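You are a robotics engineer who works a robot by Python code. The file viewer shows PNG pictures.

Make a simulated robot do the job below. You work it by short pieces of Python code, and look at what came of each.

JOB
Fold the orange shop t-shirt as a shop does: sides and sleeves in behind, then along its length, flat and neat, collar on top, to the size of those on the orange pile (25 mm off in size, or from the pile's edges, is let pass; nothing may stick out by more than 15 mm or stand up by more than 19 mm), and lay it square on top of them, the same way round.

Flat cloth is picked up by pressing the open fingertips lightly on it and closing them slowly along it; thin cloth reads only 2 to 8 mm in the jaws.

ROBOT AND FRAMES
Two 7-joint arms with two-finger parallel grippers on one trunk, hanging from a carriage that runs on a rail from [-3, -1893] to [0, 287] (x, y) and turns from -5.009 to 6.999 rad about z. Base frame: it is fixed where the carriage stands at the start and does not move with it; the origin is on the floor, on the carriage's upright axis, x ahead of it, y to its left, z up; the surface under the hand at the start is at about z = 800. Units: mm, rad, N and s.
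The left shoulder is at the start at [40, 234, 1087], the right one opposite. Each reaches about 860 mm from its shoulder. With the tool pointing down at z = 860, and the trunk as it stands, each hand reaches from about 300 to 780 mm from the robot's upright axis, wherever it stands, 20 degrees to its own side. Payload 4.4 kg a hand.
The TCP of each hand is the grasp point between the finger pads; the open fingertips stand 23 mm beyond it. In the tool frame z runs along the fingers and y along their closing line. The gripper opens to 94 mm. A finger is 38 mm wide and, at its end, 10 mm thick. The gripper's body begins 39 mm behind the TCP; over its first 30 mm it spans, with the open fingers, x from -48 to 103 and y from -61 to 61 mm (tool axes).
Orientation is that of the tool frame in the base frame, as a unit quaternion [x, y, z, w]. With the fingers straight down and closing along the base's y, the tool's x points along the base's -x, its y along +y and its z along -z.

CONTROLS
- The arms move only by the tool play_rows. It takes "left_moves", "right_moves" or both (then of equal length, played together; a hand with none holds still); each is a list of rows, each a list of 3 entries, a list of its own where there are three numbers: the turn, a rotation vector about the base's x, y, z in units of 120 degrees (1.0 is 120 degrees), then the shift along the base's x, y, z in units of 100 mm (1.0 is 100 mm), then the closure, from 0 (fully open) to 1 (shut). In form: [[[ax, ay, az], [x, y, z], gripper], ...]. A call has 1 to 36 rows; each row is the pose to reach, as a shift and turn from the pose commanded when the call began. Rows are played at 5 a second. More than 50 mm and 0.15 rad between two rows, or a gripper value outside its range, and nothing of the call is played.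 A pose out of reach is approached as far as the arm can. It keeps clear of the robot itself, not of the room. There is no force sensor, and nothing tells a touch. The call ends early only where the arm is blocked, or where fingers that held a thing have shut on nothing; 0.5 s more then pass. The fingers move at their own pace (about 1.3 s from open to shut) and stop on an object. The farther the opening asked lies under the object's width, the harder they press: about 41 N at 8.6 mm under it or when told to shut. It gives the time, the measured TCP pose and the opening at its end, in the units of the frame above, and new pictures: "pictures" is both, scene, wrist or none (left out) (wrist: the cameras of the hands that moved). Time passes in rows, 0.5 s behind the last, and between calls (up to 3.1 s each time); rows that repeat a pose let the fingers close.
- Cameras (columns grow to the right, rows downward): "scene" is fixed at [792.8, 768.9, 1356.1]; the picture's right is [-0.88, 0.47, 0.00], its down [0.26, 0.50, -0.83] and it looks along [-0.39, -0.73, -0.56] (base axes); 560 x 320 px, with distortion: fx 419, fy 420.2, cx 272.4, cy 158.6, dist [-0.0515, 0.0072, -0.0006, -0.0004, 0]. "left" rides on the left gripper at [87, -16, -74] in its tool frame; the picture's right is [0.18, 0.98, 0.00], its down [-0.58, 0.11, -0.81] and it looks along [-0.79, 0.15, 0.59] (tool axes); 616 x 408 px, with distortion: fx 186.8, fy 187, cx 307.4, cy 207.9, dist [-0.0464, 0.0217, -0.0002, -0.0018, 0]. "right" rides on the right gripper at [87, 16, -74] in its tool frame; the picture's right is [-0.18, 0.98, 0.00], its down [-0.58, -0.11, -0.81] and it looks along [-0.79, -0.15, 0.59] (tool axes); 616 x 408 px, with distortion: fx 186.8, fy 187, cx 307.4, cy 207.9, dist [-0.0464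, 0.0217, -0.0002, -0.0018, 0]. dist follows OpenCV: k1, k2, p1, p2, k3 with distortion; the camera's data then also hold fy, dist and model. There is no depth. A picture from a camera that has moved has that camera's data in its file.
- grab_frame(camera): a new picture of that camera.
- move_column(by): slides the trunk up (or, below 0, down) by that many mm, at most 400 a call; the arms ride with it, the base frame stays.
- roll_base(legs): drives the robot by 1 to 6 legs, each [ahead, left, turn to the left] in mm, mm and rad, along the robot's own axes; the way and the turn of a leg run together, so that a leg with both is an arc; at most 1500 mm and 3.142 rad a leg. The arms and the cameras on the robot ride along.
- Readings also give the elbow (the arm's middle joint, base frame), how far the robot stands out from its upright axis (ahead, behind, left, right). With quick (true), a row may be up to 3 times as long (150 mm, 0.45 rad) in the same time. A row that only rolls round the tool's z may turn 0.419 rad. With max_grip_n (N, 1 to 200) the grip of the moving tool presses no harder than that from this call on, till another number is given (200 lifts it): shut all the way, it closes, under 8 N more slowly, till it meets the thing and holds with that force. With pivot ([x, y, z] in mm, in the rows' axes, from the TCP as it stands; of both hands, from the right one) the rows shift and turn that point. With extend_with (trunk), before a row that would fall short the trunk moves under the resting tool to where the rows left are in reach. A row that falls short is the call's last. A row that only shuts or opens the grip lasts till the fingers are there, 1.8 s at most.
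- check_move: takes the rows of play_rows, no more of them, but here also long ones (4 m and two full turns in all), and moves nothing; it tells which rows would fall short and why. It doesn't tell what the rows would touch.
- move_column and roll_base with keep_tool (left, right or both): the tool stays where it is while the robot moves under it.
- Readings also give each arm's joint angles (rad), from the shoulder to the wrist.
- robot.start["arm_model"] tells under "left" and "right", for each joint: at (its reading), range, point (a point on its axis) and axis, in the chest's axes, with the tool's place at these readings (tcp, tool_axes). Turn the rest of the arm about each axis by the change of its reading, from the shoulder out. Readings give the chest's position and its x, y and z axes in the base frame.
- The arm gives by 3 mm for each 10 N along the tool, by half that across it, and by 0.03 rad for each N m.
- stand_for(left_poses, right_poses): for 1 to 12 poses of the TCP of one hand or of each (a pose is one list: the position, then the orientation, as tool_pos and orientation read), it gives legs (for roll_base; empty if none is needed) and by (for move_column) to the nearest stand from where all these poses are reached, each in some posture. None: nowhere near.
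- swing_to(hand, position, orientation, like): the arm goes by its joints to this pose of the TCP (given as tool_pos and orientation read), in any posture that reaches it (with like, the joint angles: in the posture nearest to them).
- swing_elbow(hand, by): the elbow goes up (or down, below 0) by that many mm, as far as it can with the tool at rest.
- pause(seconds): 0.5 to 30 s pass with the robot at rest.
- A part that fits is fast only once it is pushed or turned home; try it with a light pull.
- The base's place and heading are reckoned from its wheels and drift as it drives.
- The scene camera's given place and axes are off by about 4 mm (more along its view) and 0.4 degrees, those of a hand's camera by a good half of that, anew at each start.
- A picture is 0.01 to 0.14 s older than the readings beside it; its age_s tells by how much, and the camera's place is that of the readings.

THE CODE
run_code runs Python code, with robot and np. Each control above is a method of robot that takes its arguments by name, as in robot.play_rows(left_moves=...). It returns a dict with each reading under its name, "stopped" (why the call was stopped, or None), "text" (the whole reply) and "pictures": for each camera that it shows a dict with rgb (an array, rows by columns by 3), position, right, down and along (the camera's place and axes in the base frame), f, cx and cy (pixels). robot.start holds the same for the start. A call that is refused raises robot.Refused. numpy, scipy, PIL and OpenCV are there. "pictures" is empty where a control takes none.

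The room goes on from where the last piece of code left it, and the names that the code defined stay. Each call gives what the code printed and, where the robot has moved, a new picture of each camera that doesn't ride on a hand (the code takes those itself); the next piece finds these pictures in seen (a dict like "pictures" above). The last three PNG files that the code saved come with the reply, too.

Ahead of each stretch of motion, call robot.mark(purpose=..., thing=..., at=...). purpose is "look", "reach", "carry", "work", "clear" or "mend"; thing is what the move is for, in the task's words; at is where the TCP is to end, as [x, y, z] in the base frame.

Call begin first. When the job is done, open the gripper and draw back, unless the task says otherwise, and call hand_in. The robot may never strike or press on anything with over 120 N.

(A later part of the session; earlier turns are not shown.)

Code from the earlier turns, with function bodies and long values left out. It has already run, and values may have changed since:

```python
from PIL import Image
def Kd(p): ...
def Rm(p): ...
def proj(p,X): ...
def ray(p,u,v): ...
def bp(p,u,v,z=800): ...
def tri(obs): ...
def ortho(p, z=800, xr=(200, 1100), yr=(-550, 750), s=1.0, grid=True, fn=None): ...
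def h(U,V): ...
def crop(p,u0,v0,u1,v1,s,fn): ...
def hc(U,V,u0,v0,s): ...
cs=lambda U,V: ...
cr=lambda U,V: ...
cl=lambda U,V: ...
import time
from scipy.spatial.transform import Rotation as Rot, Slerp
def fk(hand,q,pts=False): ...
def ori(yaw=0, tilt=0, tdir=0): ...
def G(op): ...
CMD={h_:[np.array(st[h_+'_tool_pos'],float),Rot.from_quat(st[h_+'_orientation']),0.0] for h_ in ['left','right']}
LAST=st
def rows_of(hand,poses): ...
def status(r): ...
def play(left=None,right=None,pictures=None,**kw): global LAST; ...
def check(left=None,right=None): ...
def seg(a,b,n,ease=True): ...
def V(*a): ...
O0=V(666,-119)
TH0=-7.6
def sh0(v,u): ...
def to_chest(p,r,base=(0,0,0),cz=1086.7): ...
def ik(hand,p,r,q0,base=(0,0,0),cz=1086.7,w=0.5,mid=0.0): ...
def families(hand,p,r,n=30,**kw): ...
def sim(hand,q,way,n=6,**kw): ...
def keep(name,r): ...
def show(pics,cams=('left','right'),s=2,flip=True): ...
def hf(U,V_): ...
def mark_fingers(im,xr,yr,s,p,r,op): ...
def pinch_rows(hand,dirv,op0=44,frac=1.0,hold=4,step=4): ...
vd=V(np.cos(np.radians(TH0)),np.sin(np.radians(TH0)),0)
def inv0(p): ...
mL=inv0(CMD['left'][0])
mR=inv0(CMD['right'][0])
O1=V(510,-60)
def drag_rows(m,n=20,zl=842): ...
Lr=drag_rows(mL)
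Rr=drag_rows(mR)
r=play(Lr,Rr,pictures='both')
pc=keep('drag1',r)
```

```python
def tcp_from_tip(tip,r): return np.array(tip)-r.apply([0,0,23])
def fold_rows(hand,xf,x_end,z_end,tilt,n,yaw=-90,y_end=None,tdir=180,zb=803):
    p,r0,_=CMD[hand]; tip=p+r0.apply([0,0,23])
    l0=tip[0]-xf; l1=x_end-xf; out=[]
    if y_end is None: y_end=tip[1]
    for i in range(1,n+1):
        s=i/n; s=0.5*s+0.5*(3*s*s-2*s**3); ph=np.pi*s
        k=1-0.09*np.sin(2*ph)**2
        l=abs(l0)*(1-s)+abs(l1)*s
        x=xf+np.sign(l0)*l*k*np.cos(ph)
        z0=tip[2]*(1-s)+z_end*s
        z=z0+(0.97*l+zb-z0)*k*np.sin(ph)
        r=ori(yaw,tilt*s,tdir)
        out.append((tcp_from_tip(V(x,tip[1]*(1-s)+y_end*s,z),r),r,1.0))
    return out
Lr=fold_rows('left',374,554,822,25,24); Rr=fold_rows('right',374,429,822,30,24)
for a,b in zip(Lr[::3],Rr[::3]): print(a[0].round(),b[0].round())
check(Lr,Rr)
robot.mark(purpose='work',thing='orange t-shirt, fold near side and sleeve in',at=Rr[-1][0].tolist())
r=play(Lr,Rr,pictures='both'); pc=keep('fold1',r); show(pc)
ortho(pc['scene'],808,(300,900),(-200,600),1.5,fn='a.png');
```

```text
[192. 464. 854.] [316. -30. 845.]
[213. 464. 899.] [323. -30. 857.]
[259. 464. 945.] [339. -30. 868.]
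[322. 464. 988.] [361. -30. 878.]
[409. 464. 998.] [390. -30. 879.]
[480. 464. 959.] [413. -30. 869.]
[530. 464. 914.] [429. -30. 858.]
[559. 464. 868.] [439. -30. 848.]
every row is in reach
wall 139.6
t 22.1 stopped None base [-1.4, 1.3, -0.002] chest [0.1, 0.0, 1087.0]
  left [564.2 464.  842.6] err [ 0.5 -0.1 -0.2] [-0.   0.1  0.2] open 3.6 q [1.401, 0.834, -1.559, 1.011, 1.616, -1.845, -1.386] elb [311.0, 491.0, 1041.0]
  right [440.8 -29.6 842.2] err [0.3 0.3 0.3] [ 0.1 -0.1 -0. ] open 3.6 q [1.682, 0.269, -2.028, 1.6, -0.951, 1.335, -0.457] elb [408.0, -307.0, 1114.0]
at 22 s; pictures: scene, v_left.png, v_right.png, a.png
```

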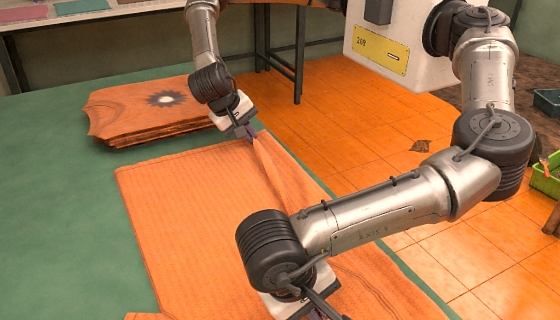

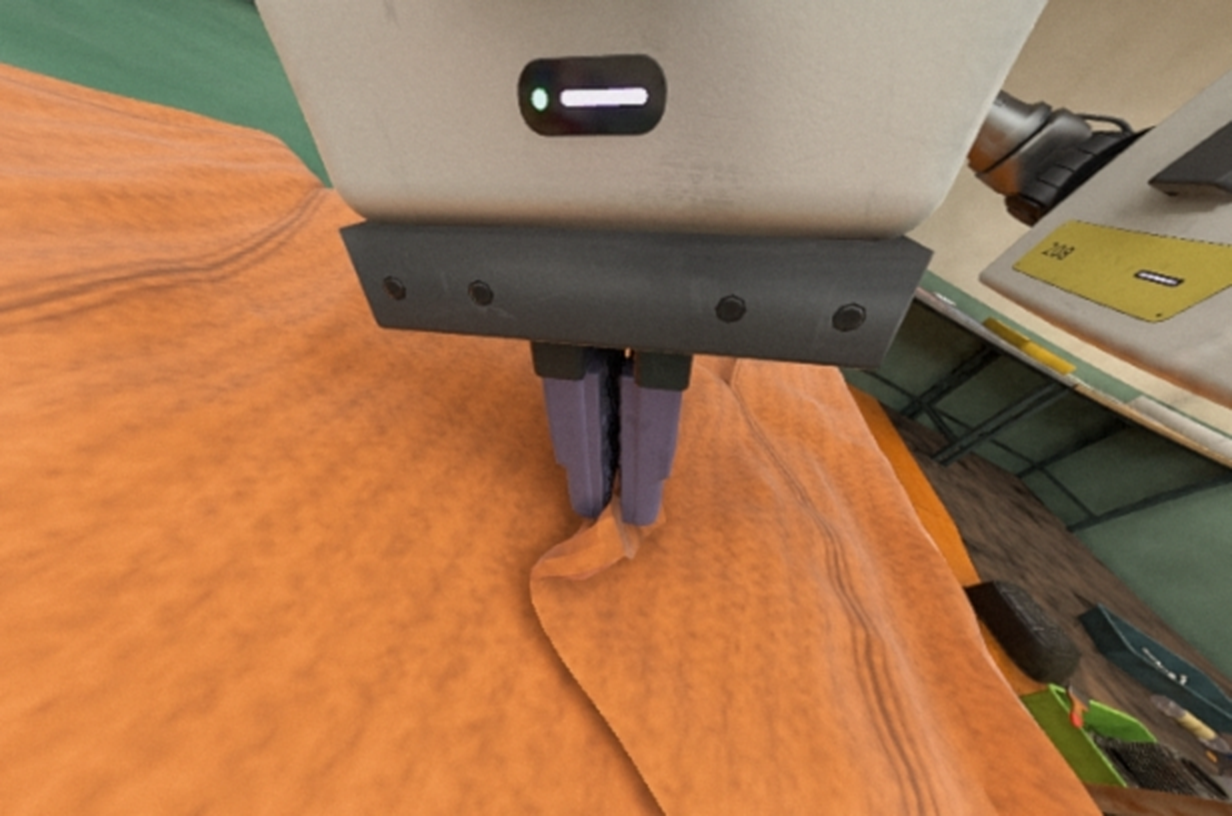

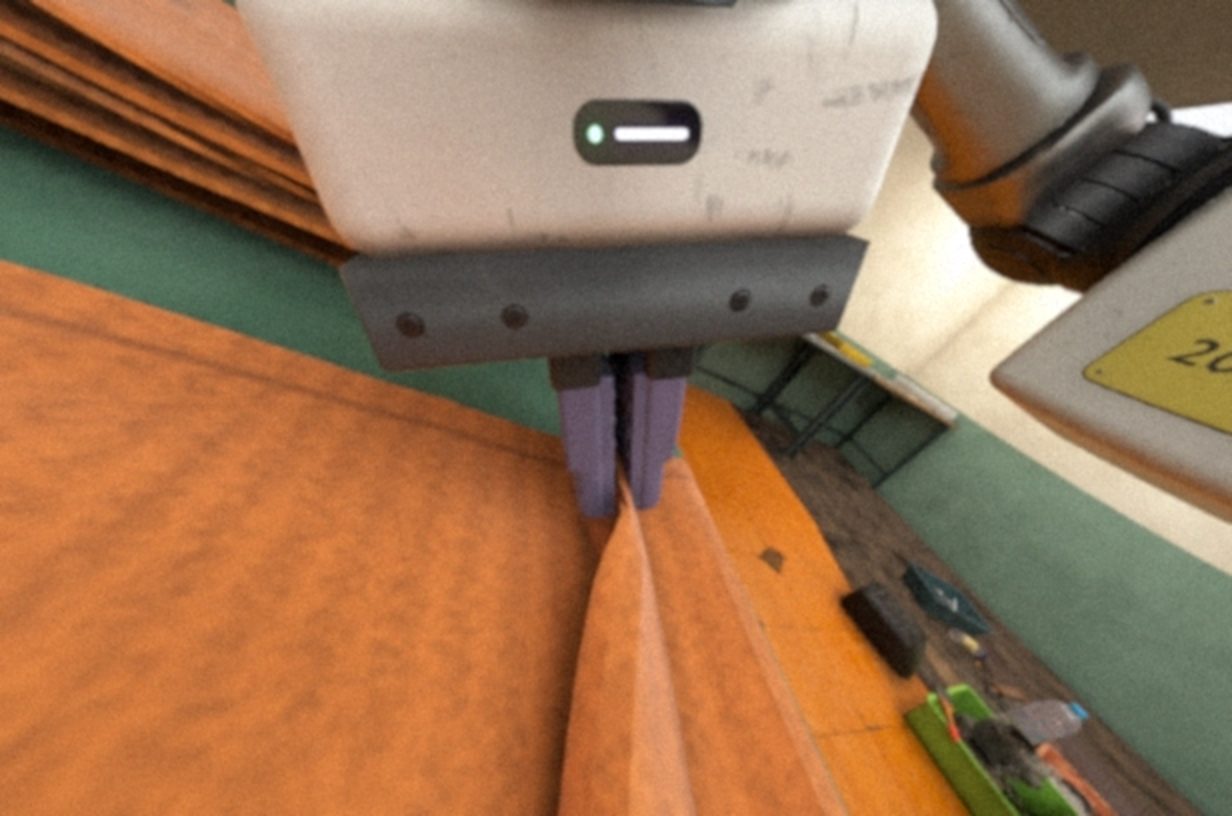

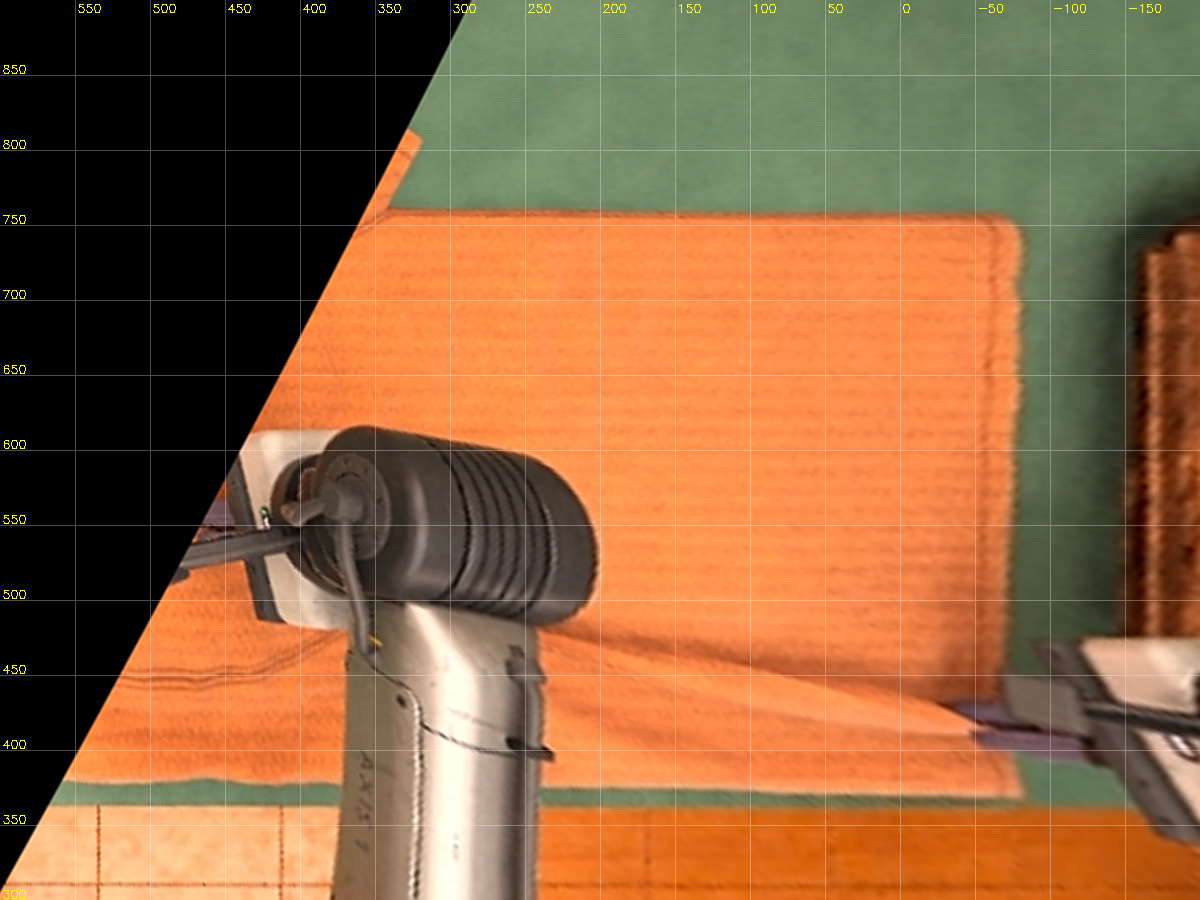

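```python
def tip_of(hand): return CMD[hand][0]+CMD[hand][1].apply([0,0,23])
def tp(tip,r,op): return (tcp_from_tip(tip,r),r,G(op) if op>0 else 1.0)
robot.mark(purpose='clear',thing='orange t-shirt, near side',at=[455.,-30.,843.])
Lr=seg(CMD['left'],tp(V(574,464,822),ori(-90,12,180),44),6,False)
Rr=seg(CMD['right'],tp(V(449,-30,822),ori(-90,12,180),44),6,False)
Lr=[(p,q,min(g,G(14))) for p,q,g in Lr];Rr=[(p,q,min(g,G(14))) for p,q,g in Rr]
r=play(Lr,Rr,pictures='both'); pc=keep('rel1',r); show(pc)
ortho(pc['scene'],808,(300,900),(-200,600),1.5,fn='a.png');
```

```text
wall 36.0
t 23.9 stopped None base [-1.4, 1.3, -0.002] chest [0.1, 0.0, 1087.0]
  left [578.8 464.6 844.9] err [0.  0.6 0.4] [-0.1  0.   0.2] open 43.7 q [1.391, 0.909, -1.508, 1.145, 1.553, -1.656, -1.332] elb [291.0, 511.0, 1044.0]
  right [453.9 -29.5 844.3] err [ 0.1  0.5 -0.2] [ 0.2  0.  -0. ] open 43.9 q [1.778, 0.278, -2.082, 1.745, -1.208, 1.143, -0.286] elb [403.0, -310.0, 1148.0]
at 24 s; pictures: scene, v_left.png, v_right.png, a.png
```

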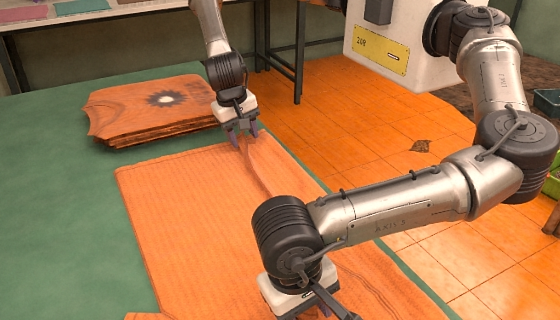

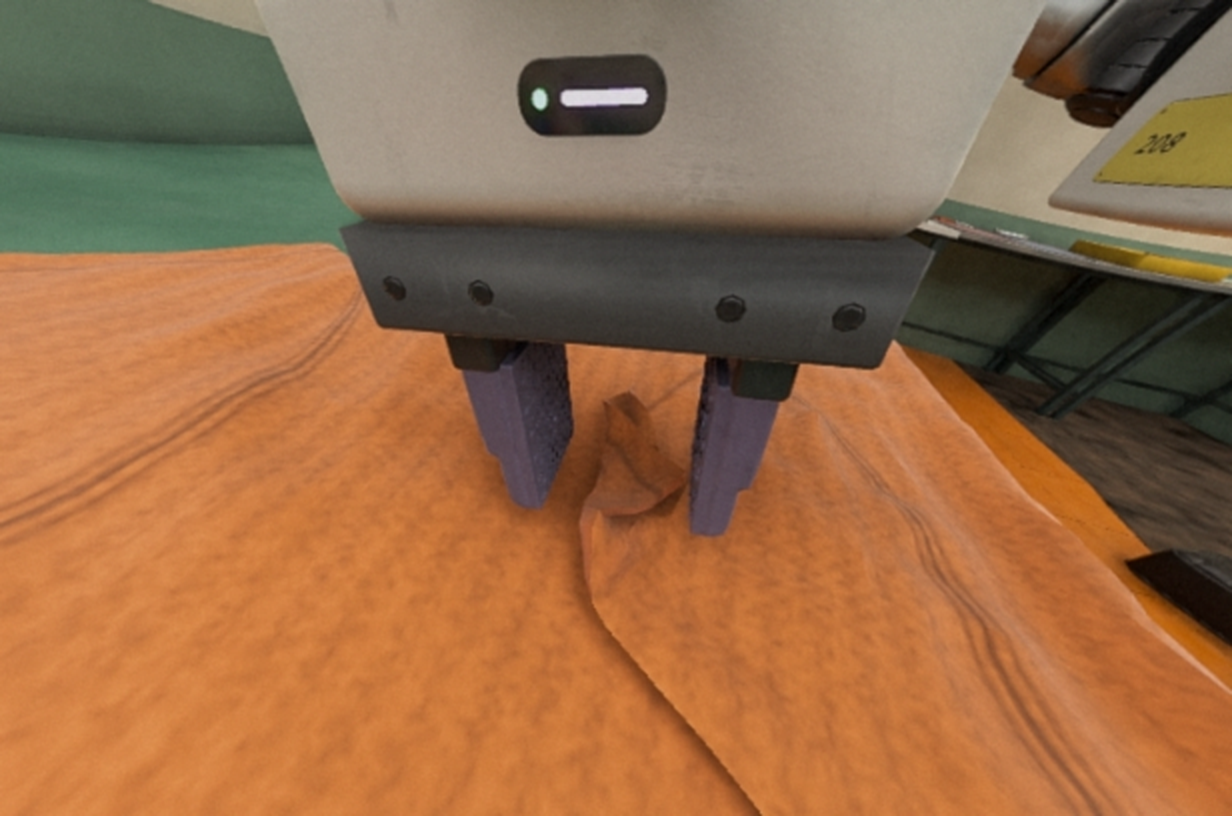

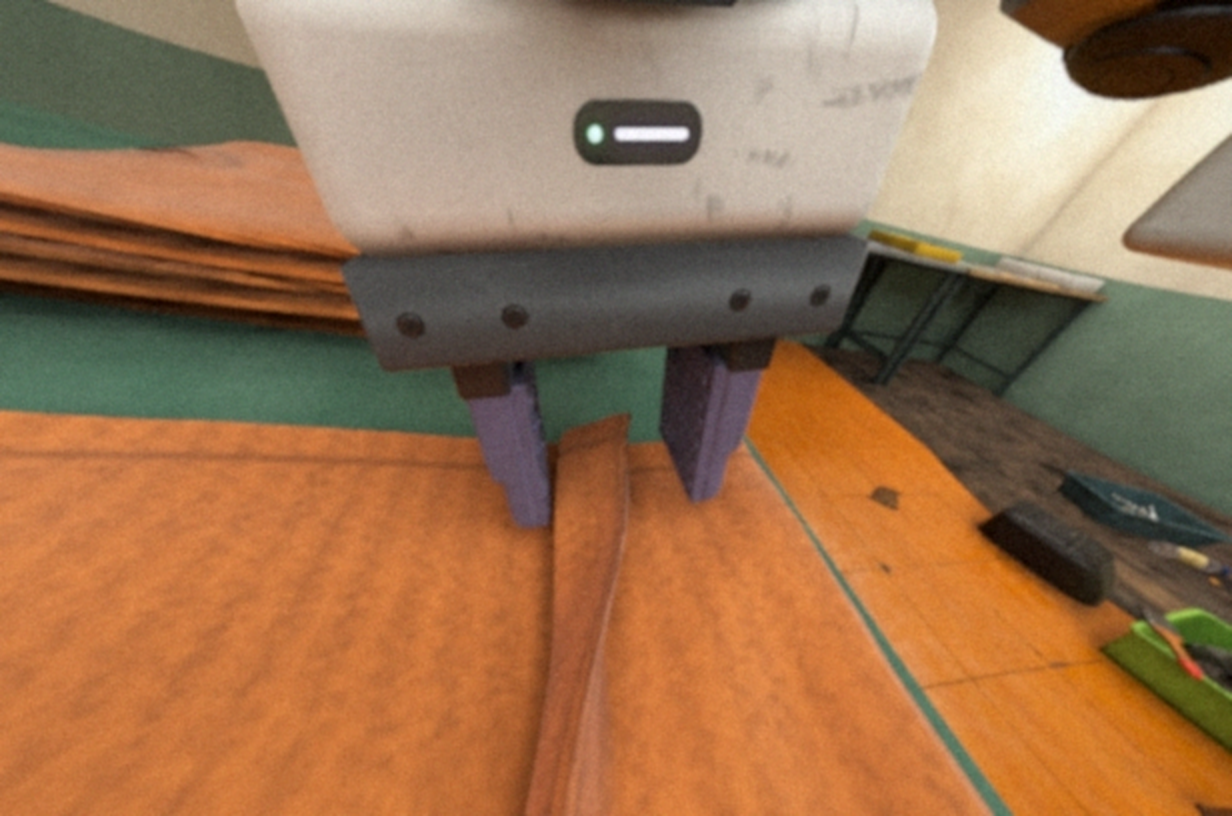

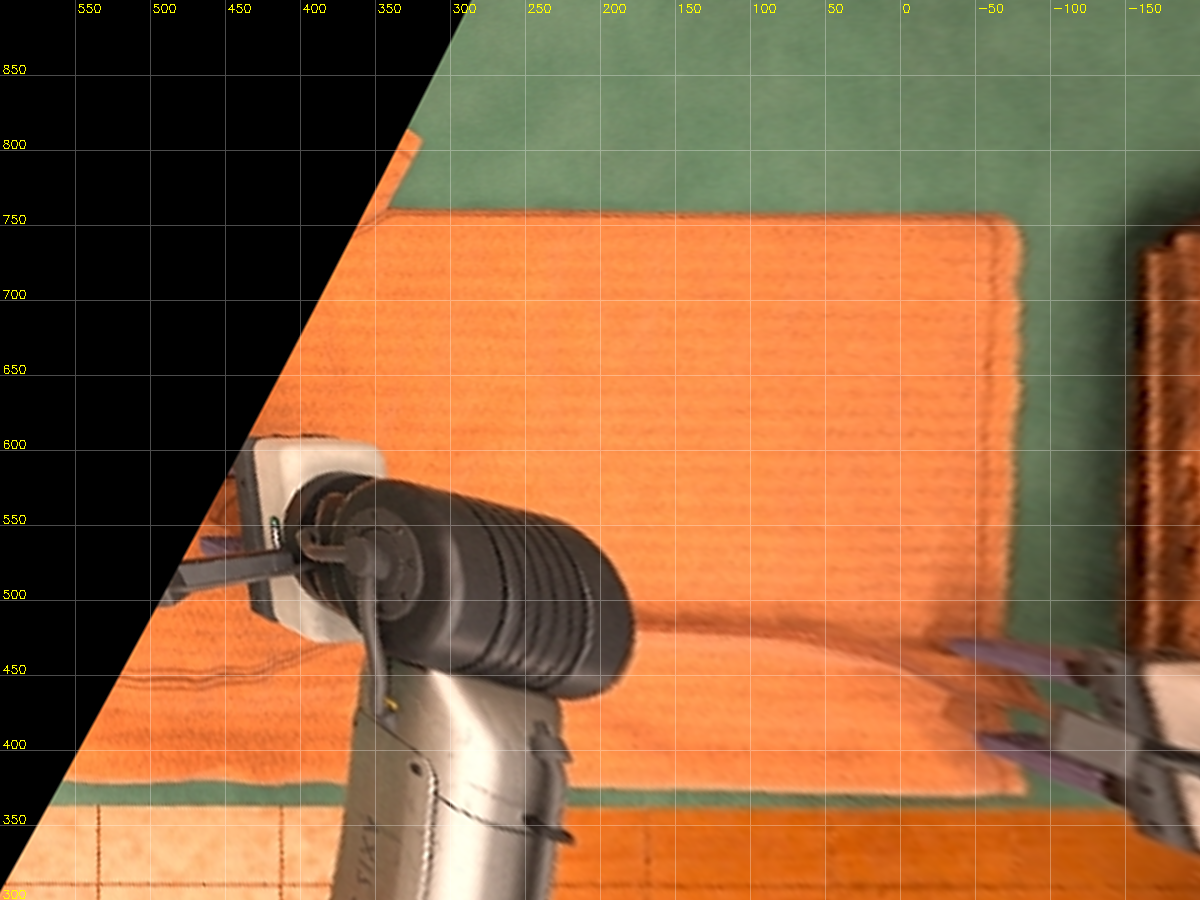

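```python
robot.mark(purpose='work',thing='orange t-shirt, brush the near flap flat',at=[525.,-35.,837.])
Lr=seg(CMD['left'],tp(V(578,468,814),ori(-90),44),3,False); Rr=seg(CMD['right'],tp(V(453,-34,815),ori(-90),44),3,False)
Lr+=seg(Lr[-1],tp(V(650,472,813),ori(-90),44),8,False); Rr+=seg(Rr[-1],tp(V(525,-34,813),ori(-90),44),8,False)
Lr+=seg(Lr[-1],tp(V(660,480,880),ori(-90),44),4,False); Rr+=seg(Rr[-1],tp(V(545,-34,880),ori(-90),44),4,False)
check(Lr,Rr)
r=play(Lr,Rr,pictures='both'); pc=keep('sweep1',r); show(pc)
ortho(pc['scene'],808,(300,900),(-200,600),1.5,fn='a.png');
```

```text
every row is in reach
wall 51.9
t 27.5 stopped None base [-1.4, 1.3, -0.002] chest [0.0, -0.1, 1086.3]
  left [660.  479.9 903.4] err [ 0.  -0.1  0.4] [0.1 0.2 0.2] open 43.7 q [1.497, 0.754, -1.47, 0.817, 1.496, -1.574, -1.51] elb [334.0, 468.0, 1068.0]
  right [544.8 -34.5 902.7] err [-0.2 -0.5 -0.3] [ 0.1 -0.1 -0.2] open 43.9 q [1.874, 0.253, -2.072, 1.559, -1.246, 1.168, -0.407] elb [397.0, -302.0, 1182.0]
at 27 s; pictures: scene, v_left.png, v_right.png, a.png
```

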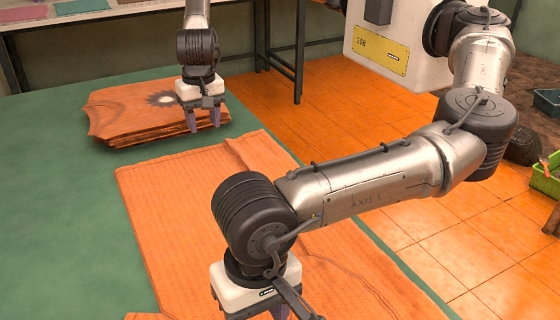

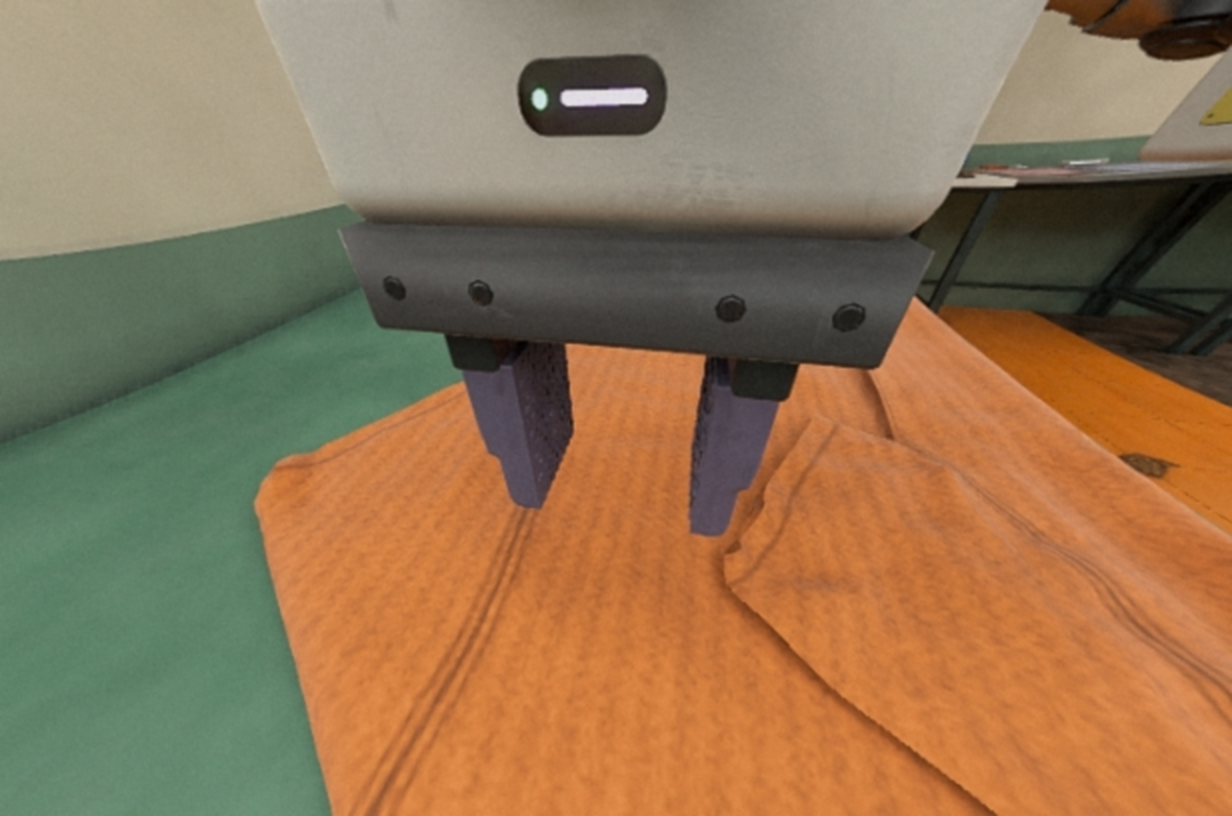

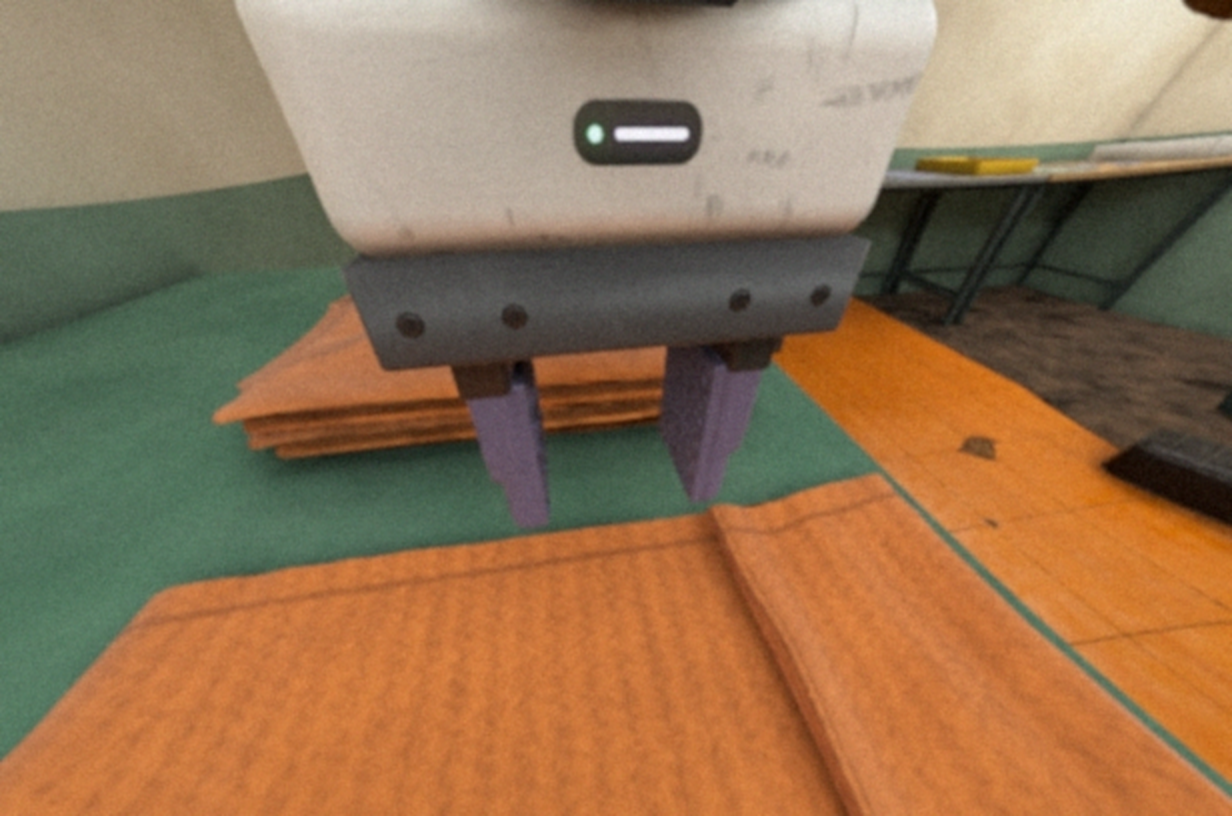

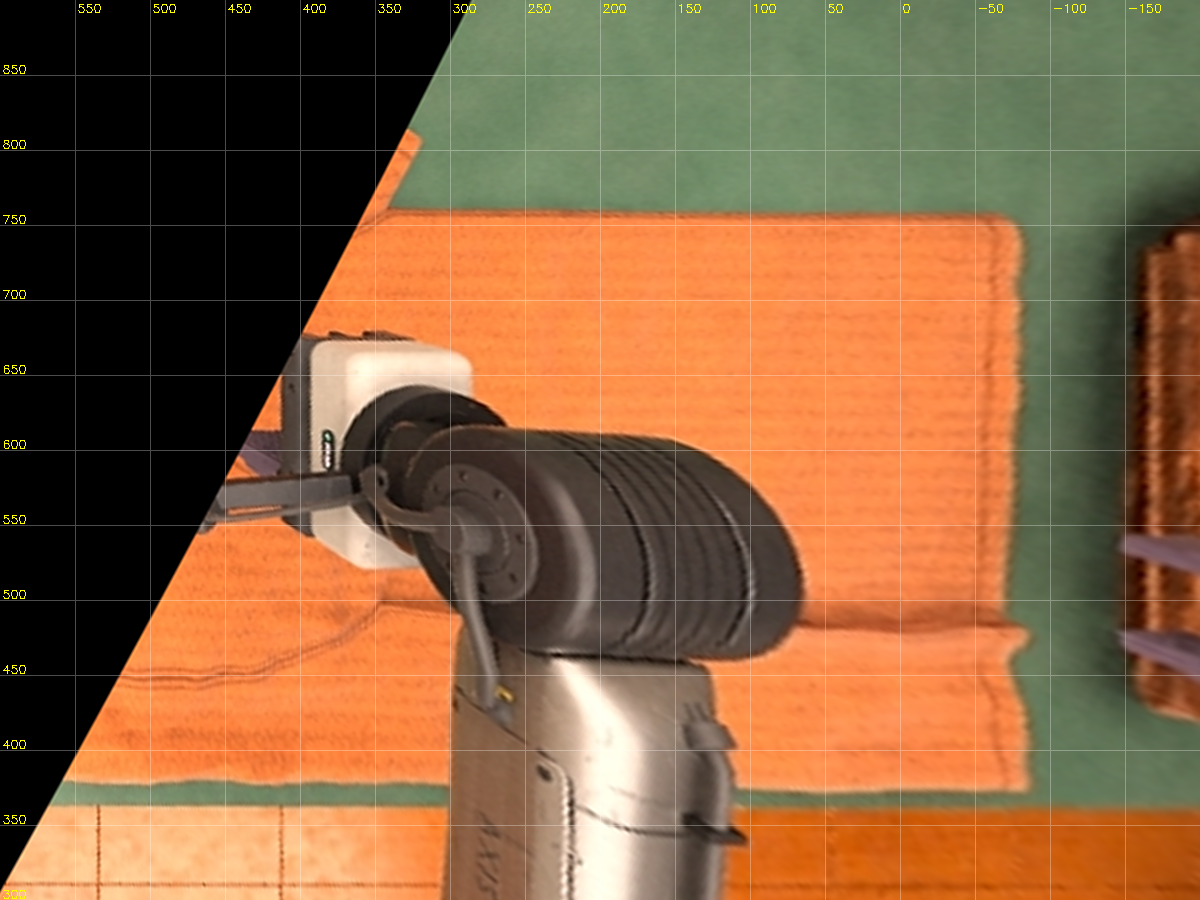

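```python
a=ortho(pc['left'],806,(330,930),(200,620),1.8); b=ortho(pc['right'],806,(330,930),(-200,120),1.8)
Image.fromarray(np.hstack([a,b])).save('a.png')
```

```text
at 27 s; pictures: a.png
```

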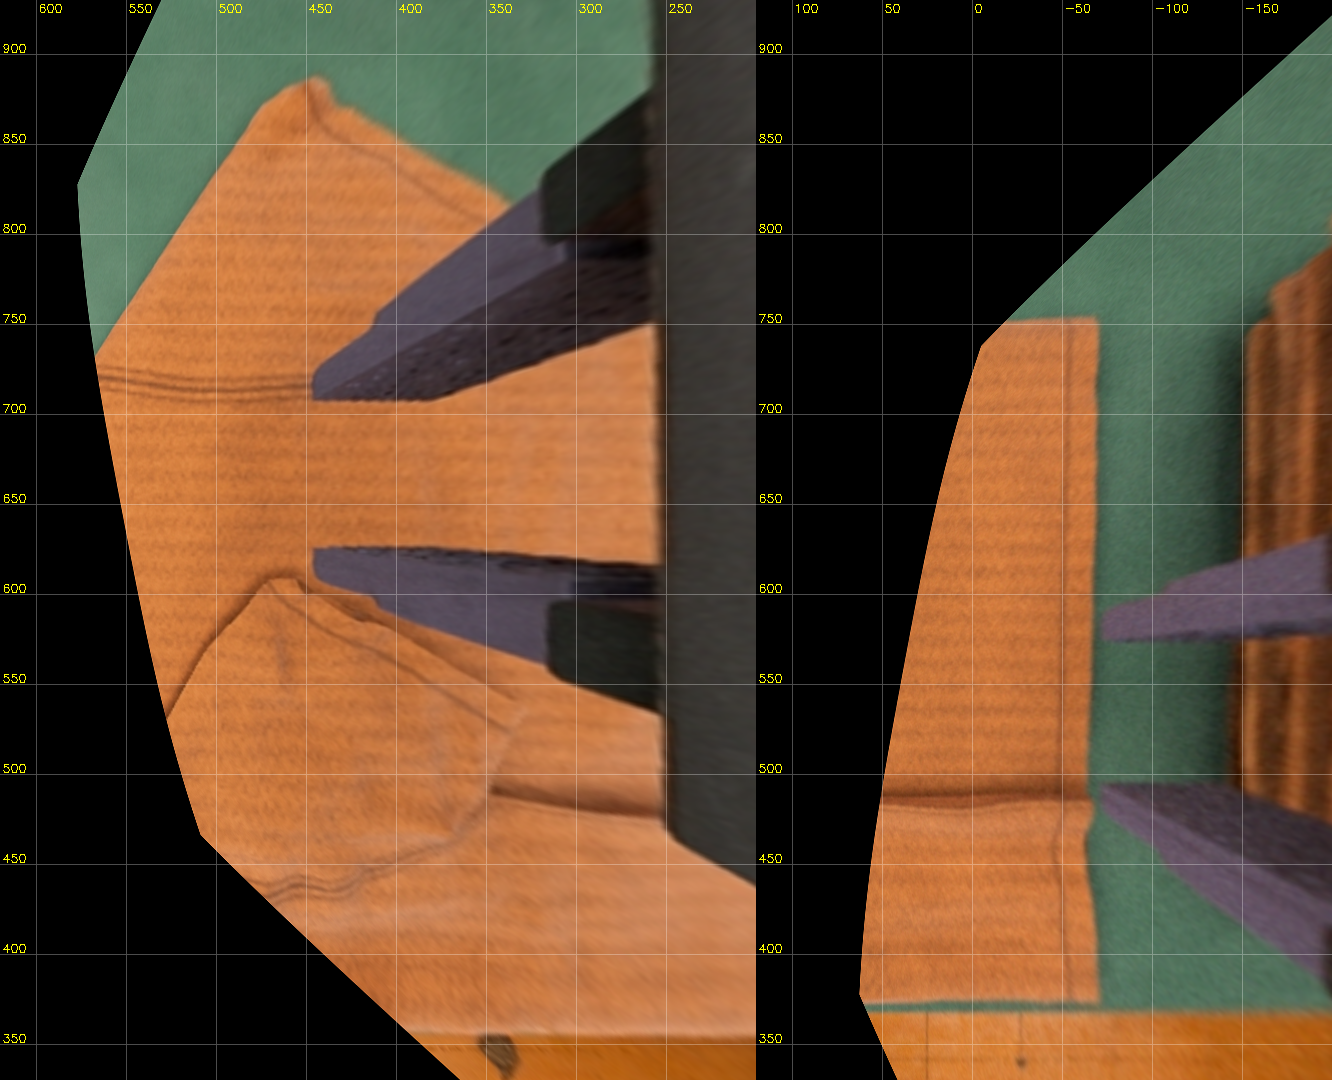

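```python
def pose(p,r): return list(map(float,p))+r.as_quat().tolist()
r=robot.stand_for(left_poses=[pose(V(848,450,824),ori(-90)),pose(V(848,450,900),ori(-90))]); print(r['text'])
qLn=np.array(LAST['left_joint angles']); qRn=np.array(LAST['right_joint angles'])
for hd in (-35,-40,-45):
    b=(0,240,np.radians(hd))
    print(hd,ik('left',V(850,450,824),ori(-90),qLn,base=b))
for hd in (2,6,10):
    b=(0,240,np.radians(hd))
    print(hd,ik('right',V(722,-36,824),ori(-90),qRn,base=b),ik('left',*tp(V(760,450,880),ori(-90,30,0),0)[:2],qLn,base=b))
```

```text
legs: [[0.5, 283.6, 0.0], [0.0, 0.0, -1.047]]
by: 0.0
-35 (array([ 1.34513845,  0.91097177, -1.44364119,  0.5383883 ,  1.54457266,
       -1.42607242, -1.33944319]), np.float64(0.0005148387710533598))
-40 (array([ 1.31036712,  1.09726274, -1.45482351,  0.70548433,  1.58294323,
       -1.40563344, -1.27237231]), np.float64(0.0009076656031831858))
-45 (array([ 1.28250293,  1.25893731, -1.48664538,  0.81480832,  1.63836268,
       -1.37216517, -1.24002852]), np.float64(0.001408627964528943))
2 (array([ 1.55991074,  0.37338212, -2.04191188,  0.65870774, -1.19040163,
        1.27859203, -1.30470216]), np.float64(0.0058067192640893755)) (array([ 1.43878452,  0.40632846, -1.44451471,  1.04655364,  1.1153764 ,
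       -1.14742236, -0.90589448]), np.float64(0.0020095639748060556))
6 (array([ 1.60034091,  0.514407  , -2.07512618,  0.82041469, -1.20334003,
        1.23816573, -1.22898519]), np.float64(0.003758576668225156)) (array([ 1.45449892,  0.28108758, -1.46500298,  0.92616155,  1.15003733,
       -1.11783661, -0.96794909]), np.float64(0.001726245273652031))
10 (array([ 1.63808604,  0.64182053, -2.11051059,  0.94641657, -1.21745868,
        1.20619073, -1.17224025]), np.float64(0.002775012238408275)) (array([ 1.4687216 ,  0.14679351, -1.48523071,  0.78325173,  1.1964224 ,
       -1.08480397, -1.04621895]), np.float64(0.0013864240687765758))
at 27 s; pictures: scene
```

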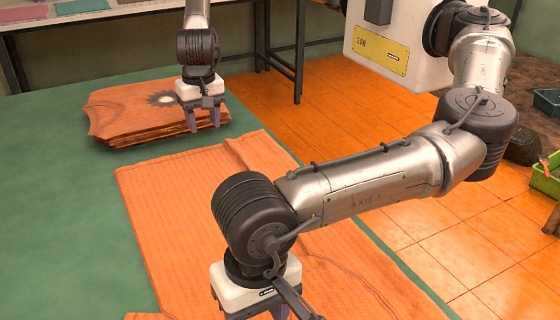

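```python
def sync(r,hands=('left','right')):
    for h_ in hands:
        CMD[h_]=[np.array(r[h_+'_tool_pos'],float),Rot.from_quat(r[h_+'_orientation']),CMD[h_][2]]
robot.mark(purpose='reach',thing='orange t-shirt, far sleeve',at=[848.,450.,825.])
t0=time.time()
r=robot.roll_base(legs=[[0.4,240,0],[0,0,-0.68]],keep_tool='both'); LAST=r
print(time.time()-t0); status(r); sync(r)
```

```text
7.350185394287109
t 38.5 stopped None base [-3.1, 238.4, -0.676] chest [0.1, 238.6, 1087.1]
  left [658.1 484.4 902.9] err [-1.9  4.4 -0.1] [-0.   0.2  0.4] open 43.7 q [1.377, 1.672, -1.459, 1.785, 1.574, -1.491, -0.771] elb [409.0, 693.0, 1092.0]
  right [546.3 -31.  903. ] err [1.3 3.  0. ] [-0.   0.2  0.4] open 43.9 q [1.696, -0.225, -1.943, 0.836, -1.206, 1.367, -1.253] elb [233.0, -105.0, 1121.0]
at 38 s; pictures: scene
```

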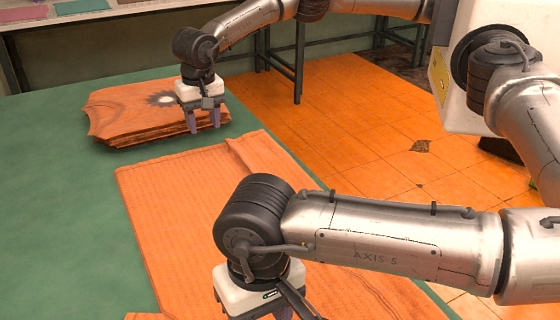

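```python
Lr=seg(CMD['left'],(V(842,452,880),ori(-90),G(44)),9)
check(Lr)
r=play(Lr,pictures='wrist'); pc=keep('pre2',r); show(pc,['left'])
xr=(720,950);yr=(300,560)
a=ortho(pc['left'],804,xr,yr,3); mark_fingers(a,xr,yr,3,*CMD['left'][:2],44); Image.fromarray(a).save('a.png')
```

```text
every row is in reach
wall 2.0
t 40.6 stopped None base [-3.1, 238.4, -0.676] chest [0.3, 238.4, 1087.1]
  left [842.5 451.5 880.6] err [ 0.5 -0.5  0.6] [-0.   0.3  0.4] open 43.7 q [1.389, 1.127, -1.391, 0.805, 1.506, -1.532, -1.216] elb [527.0, 533.0, 1059.0]
  right [546.5 -31.2 903.2] err [ 0.2 -0.2  0.2] [-0.1 -0.1  0. ] open 43.9 q [1.696, -0.225, -1.943, 0.836, -1.206, 1.367, -1.253] elb [233.0, -105.0, 1121.0]
at 41 s; pictures: scene, v_left.png, a.png
```

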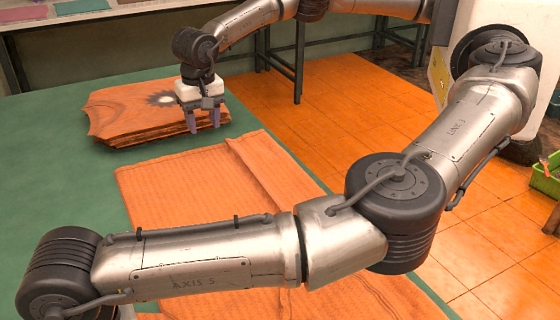

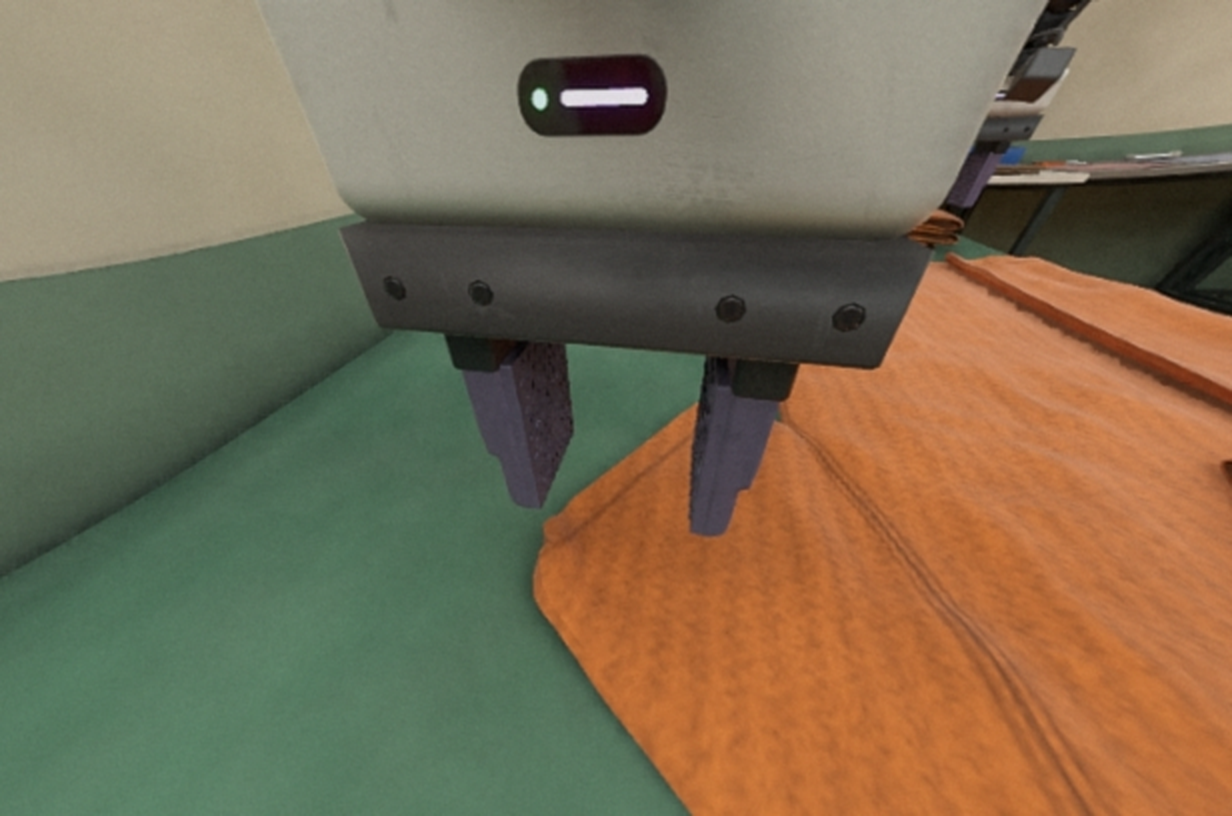

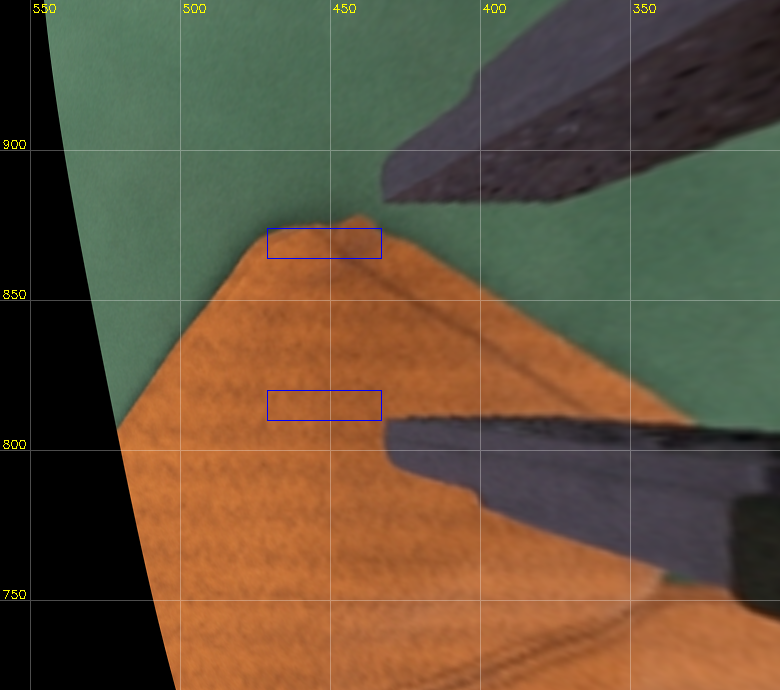

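```python
Lr=seg(CMD['left'],(V(839,452,833),ori(-90),G(44)),5); Lr+=seg(Lr[-1],(V(839,452,824),ori(-90),G(44)),3)
r=play(Lr)
robot.mark(purpose='work',thing='orange t-shirt, pinch the far sleeve',at=[820.,452.,825.])
r=play(pinch_rows('left',V(-1,0,0)),pictures='wrist'); pc=keep('pinch2',r); show(pc,['left'])
```

```text
wall 14.3
t 42.5 stopped None base [-3.1, 238.4, -0.676] chest [0.6, 238.7, 1086.8]
  left [840.  452.1 826. ] err [1.  0.1 2. ] [-0.1  0.1 -0.2] open 43.4 q [1.311, 1.11, -1.454, 0.778, 1.574, -1.41, -1.234] elb [527.0, 529.0, 1040.0]
  right [546.9 -31.  903.3] err [0.6 0.  0.3] [0. 0. 0.] open 43.9 q [1.696, -0.225, -1.941, 0.836, -1.206, 1.368, -1.253] elb [233.0, -105.0, 1121.0]
wall 46.1
t 44.7 stopped None base [-3.1, 238.4, -0.676] chest [0.6, 238.6, 1086.7]
  left [821.3 451.5 826.2] err [ 1.3 -0.5  2.2] [-0.1 -0.1  0.1] open 3.4 q [1.292, 1.189, -1.449, 0.944, 1.567, -1.396, -1.141] elb [516.0, 556.0, 1044.0]
  right [546.8 -31.1 903.3] err [ 0.5 -0.1  0.3] [0. 0. 0.] open 43.9 q [1.696, -0.225, -1.941, 0.836, -1.206, 1.368, -1.253] elb [233.0, -106.0, 1121.0]
at 45 s; pictures: scene, v_left.png
```

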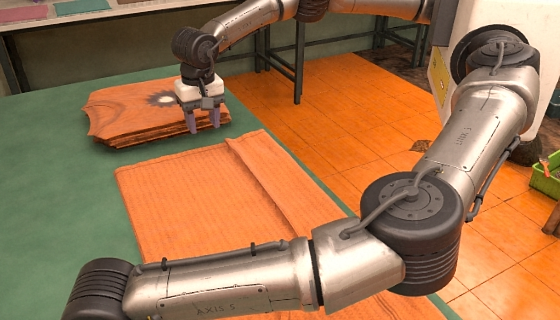

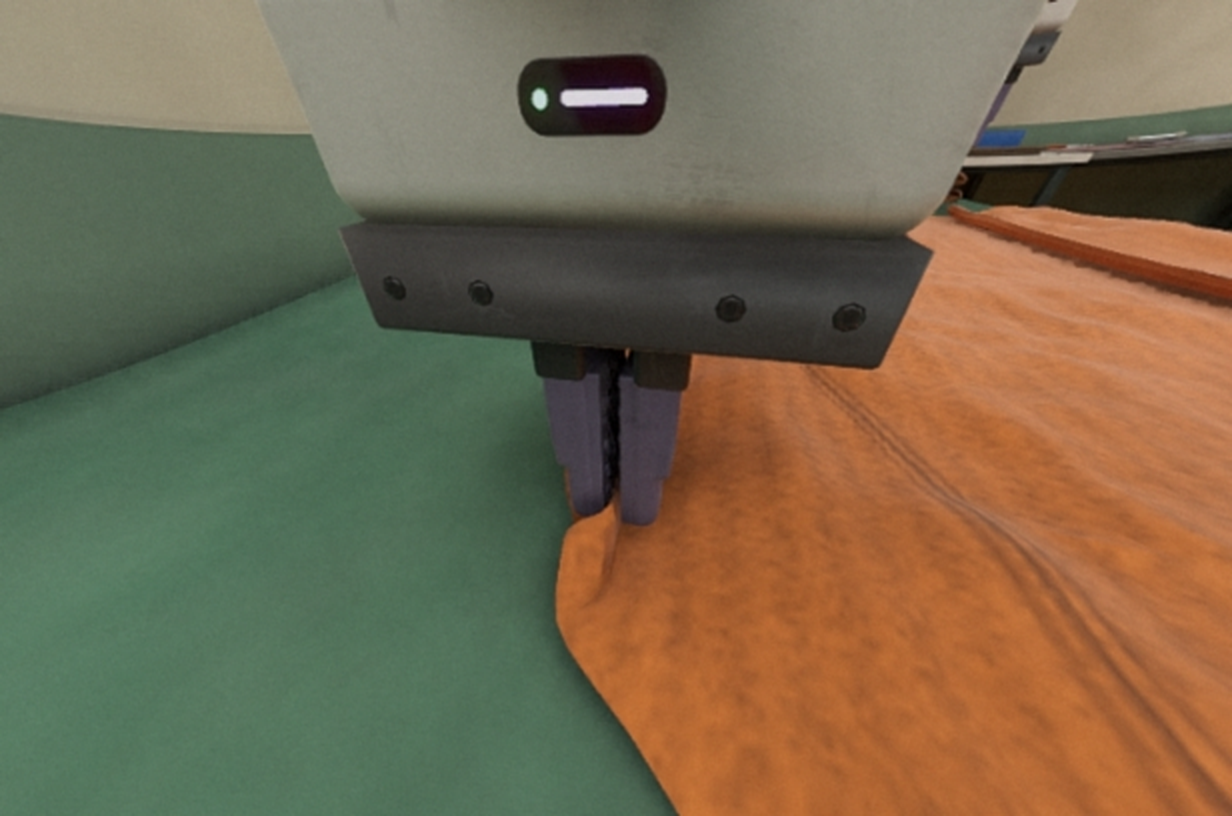

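```python
robot.mark(purpose='work',thing='orange t-shirt, raise the far sleeve',at=[762.,452.,895.])
Lr=[]
for i in range(1,9):
    s=i/8; s=0.5*s+0.5*(3*s*s-2*s**3); a=s*np.radians(70)
    Lr.append(tp(V(745+75*np.cos(a),452,801+75*np.sin(a)),ori(-90,22*s,0),0))
r=play(Lr)
robot.mark(purpose='reach',thing='orange t-shirt, far hem corner',at=[722.,-38.,825.])
r=robot.roll_base(legs=[[0,0,0.76]],keep_tool='both'); LAST=r; status(r); sync(r)
Rr=seg(CMD['right'],(V(718,-36,880),ori(-90),G(44)),9)
check(None,Rr)
r=play(None,Rr,pictures='wrist'); pc=keep('pre2r',r); pc['left']=robot.grab_frame(camera='left')['pictures']['left']; show(pc)
xr=(620,850);yr=(-180,80)
a=ortho(pc['right'],804,xr,yr,3); mark_fingers(a,xr,yr,3,*CMD['right'][:2],44); Image.fromarray(a).save('a.png')
```

```text
wall 42.2
t 46.8 stopped None base [-3.1, 238.4, -0.676] chest [0.2, 238.5, 1086.6]
  left [762.1 451.9 893.1] err [ 0.1 -0.1  0.3] [-0.   0.2 -0.3] open 3.4 q [1.307, 1.524, -1.414, 1.623, 1.271, -1.199, -0.731] elb [449.0, 657.0, 1079.0]
  right [546.4 -31.2 903.2] err [ 0.1 -0.2  0.2] [0. 0. 0.] open 43.9 q [1.696, -0.225, -1.941, 0.836, -1.206, 1.368, -1.253] elb [233.0, -106.0, 1121.0]
t 53.6 stopped None base [0.9, 242.8, 0.1] chest [0.2, 238.4, 1087.1]
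  left [757.9 464.6 893. ] err [-4.1 12.6  0.2] [-0.1  0.1  1.3] open 3.1 q [1.464, 0.185, -1.431, 0.658, 1.262, -1.21, -1.152] elb [383.0, 551.0, 1052.0]
  right [550.6 -21.7 903.4] err [4.3 9.3 0.4] [ 0.2 -0.2  1.3] open 43.9 q [1.984, 0.888, -2.213, 1.789, -1.374, 1.215, -0.719] elb [332.0, -240.0, 1173.0]
every row is in reach
wall 34.3
t 55.8 stopped None base [0.9, 242.8, 0.1] chest [0.3, 238.7, 1087.5]
  left [757.9 465.1 893.1] err [0.  0.5 0.1] [-0.   0.   0.1] open 3.1 q [1.464, 0.185, -1.431, 0.66, 1.262, -1.21, -1.152] elb [383.0, 552.0, 1052.0]
  right [718.6 -35.1 880.3] err [0.6 0.9 0.3] [0.1 0.2 0.2] open 43.9 q [1.679, 0.55, -2.018, 0.894, -1.244, 1.333, -1.189] elb [413.0, -128.0, 1110.0]
at 56 s; pictures: scene, v_left.png, v_right.png, a.png
```

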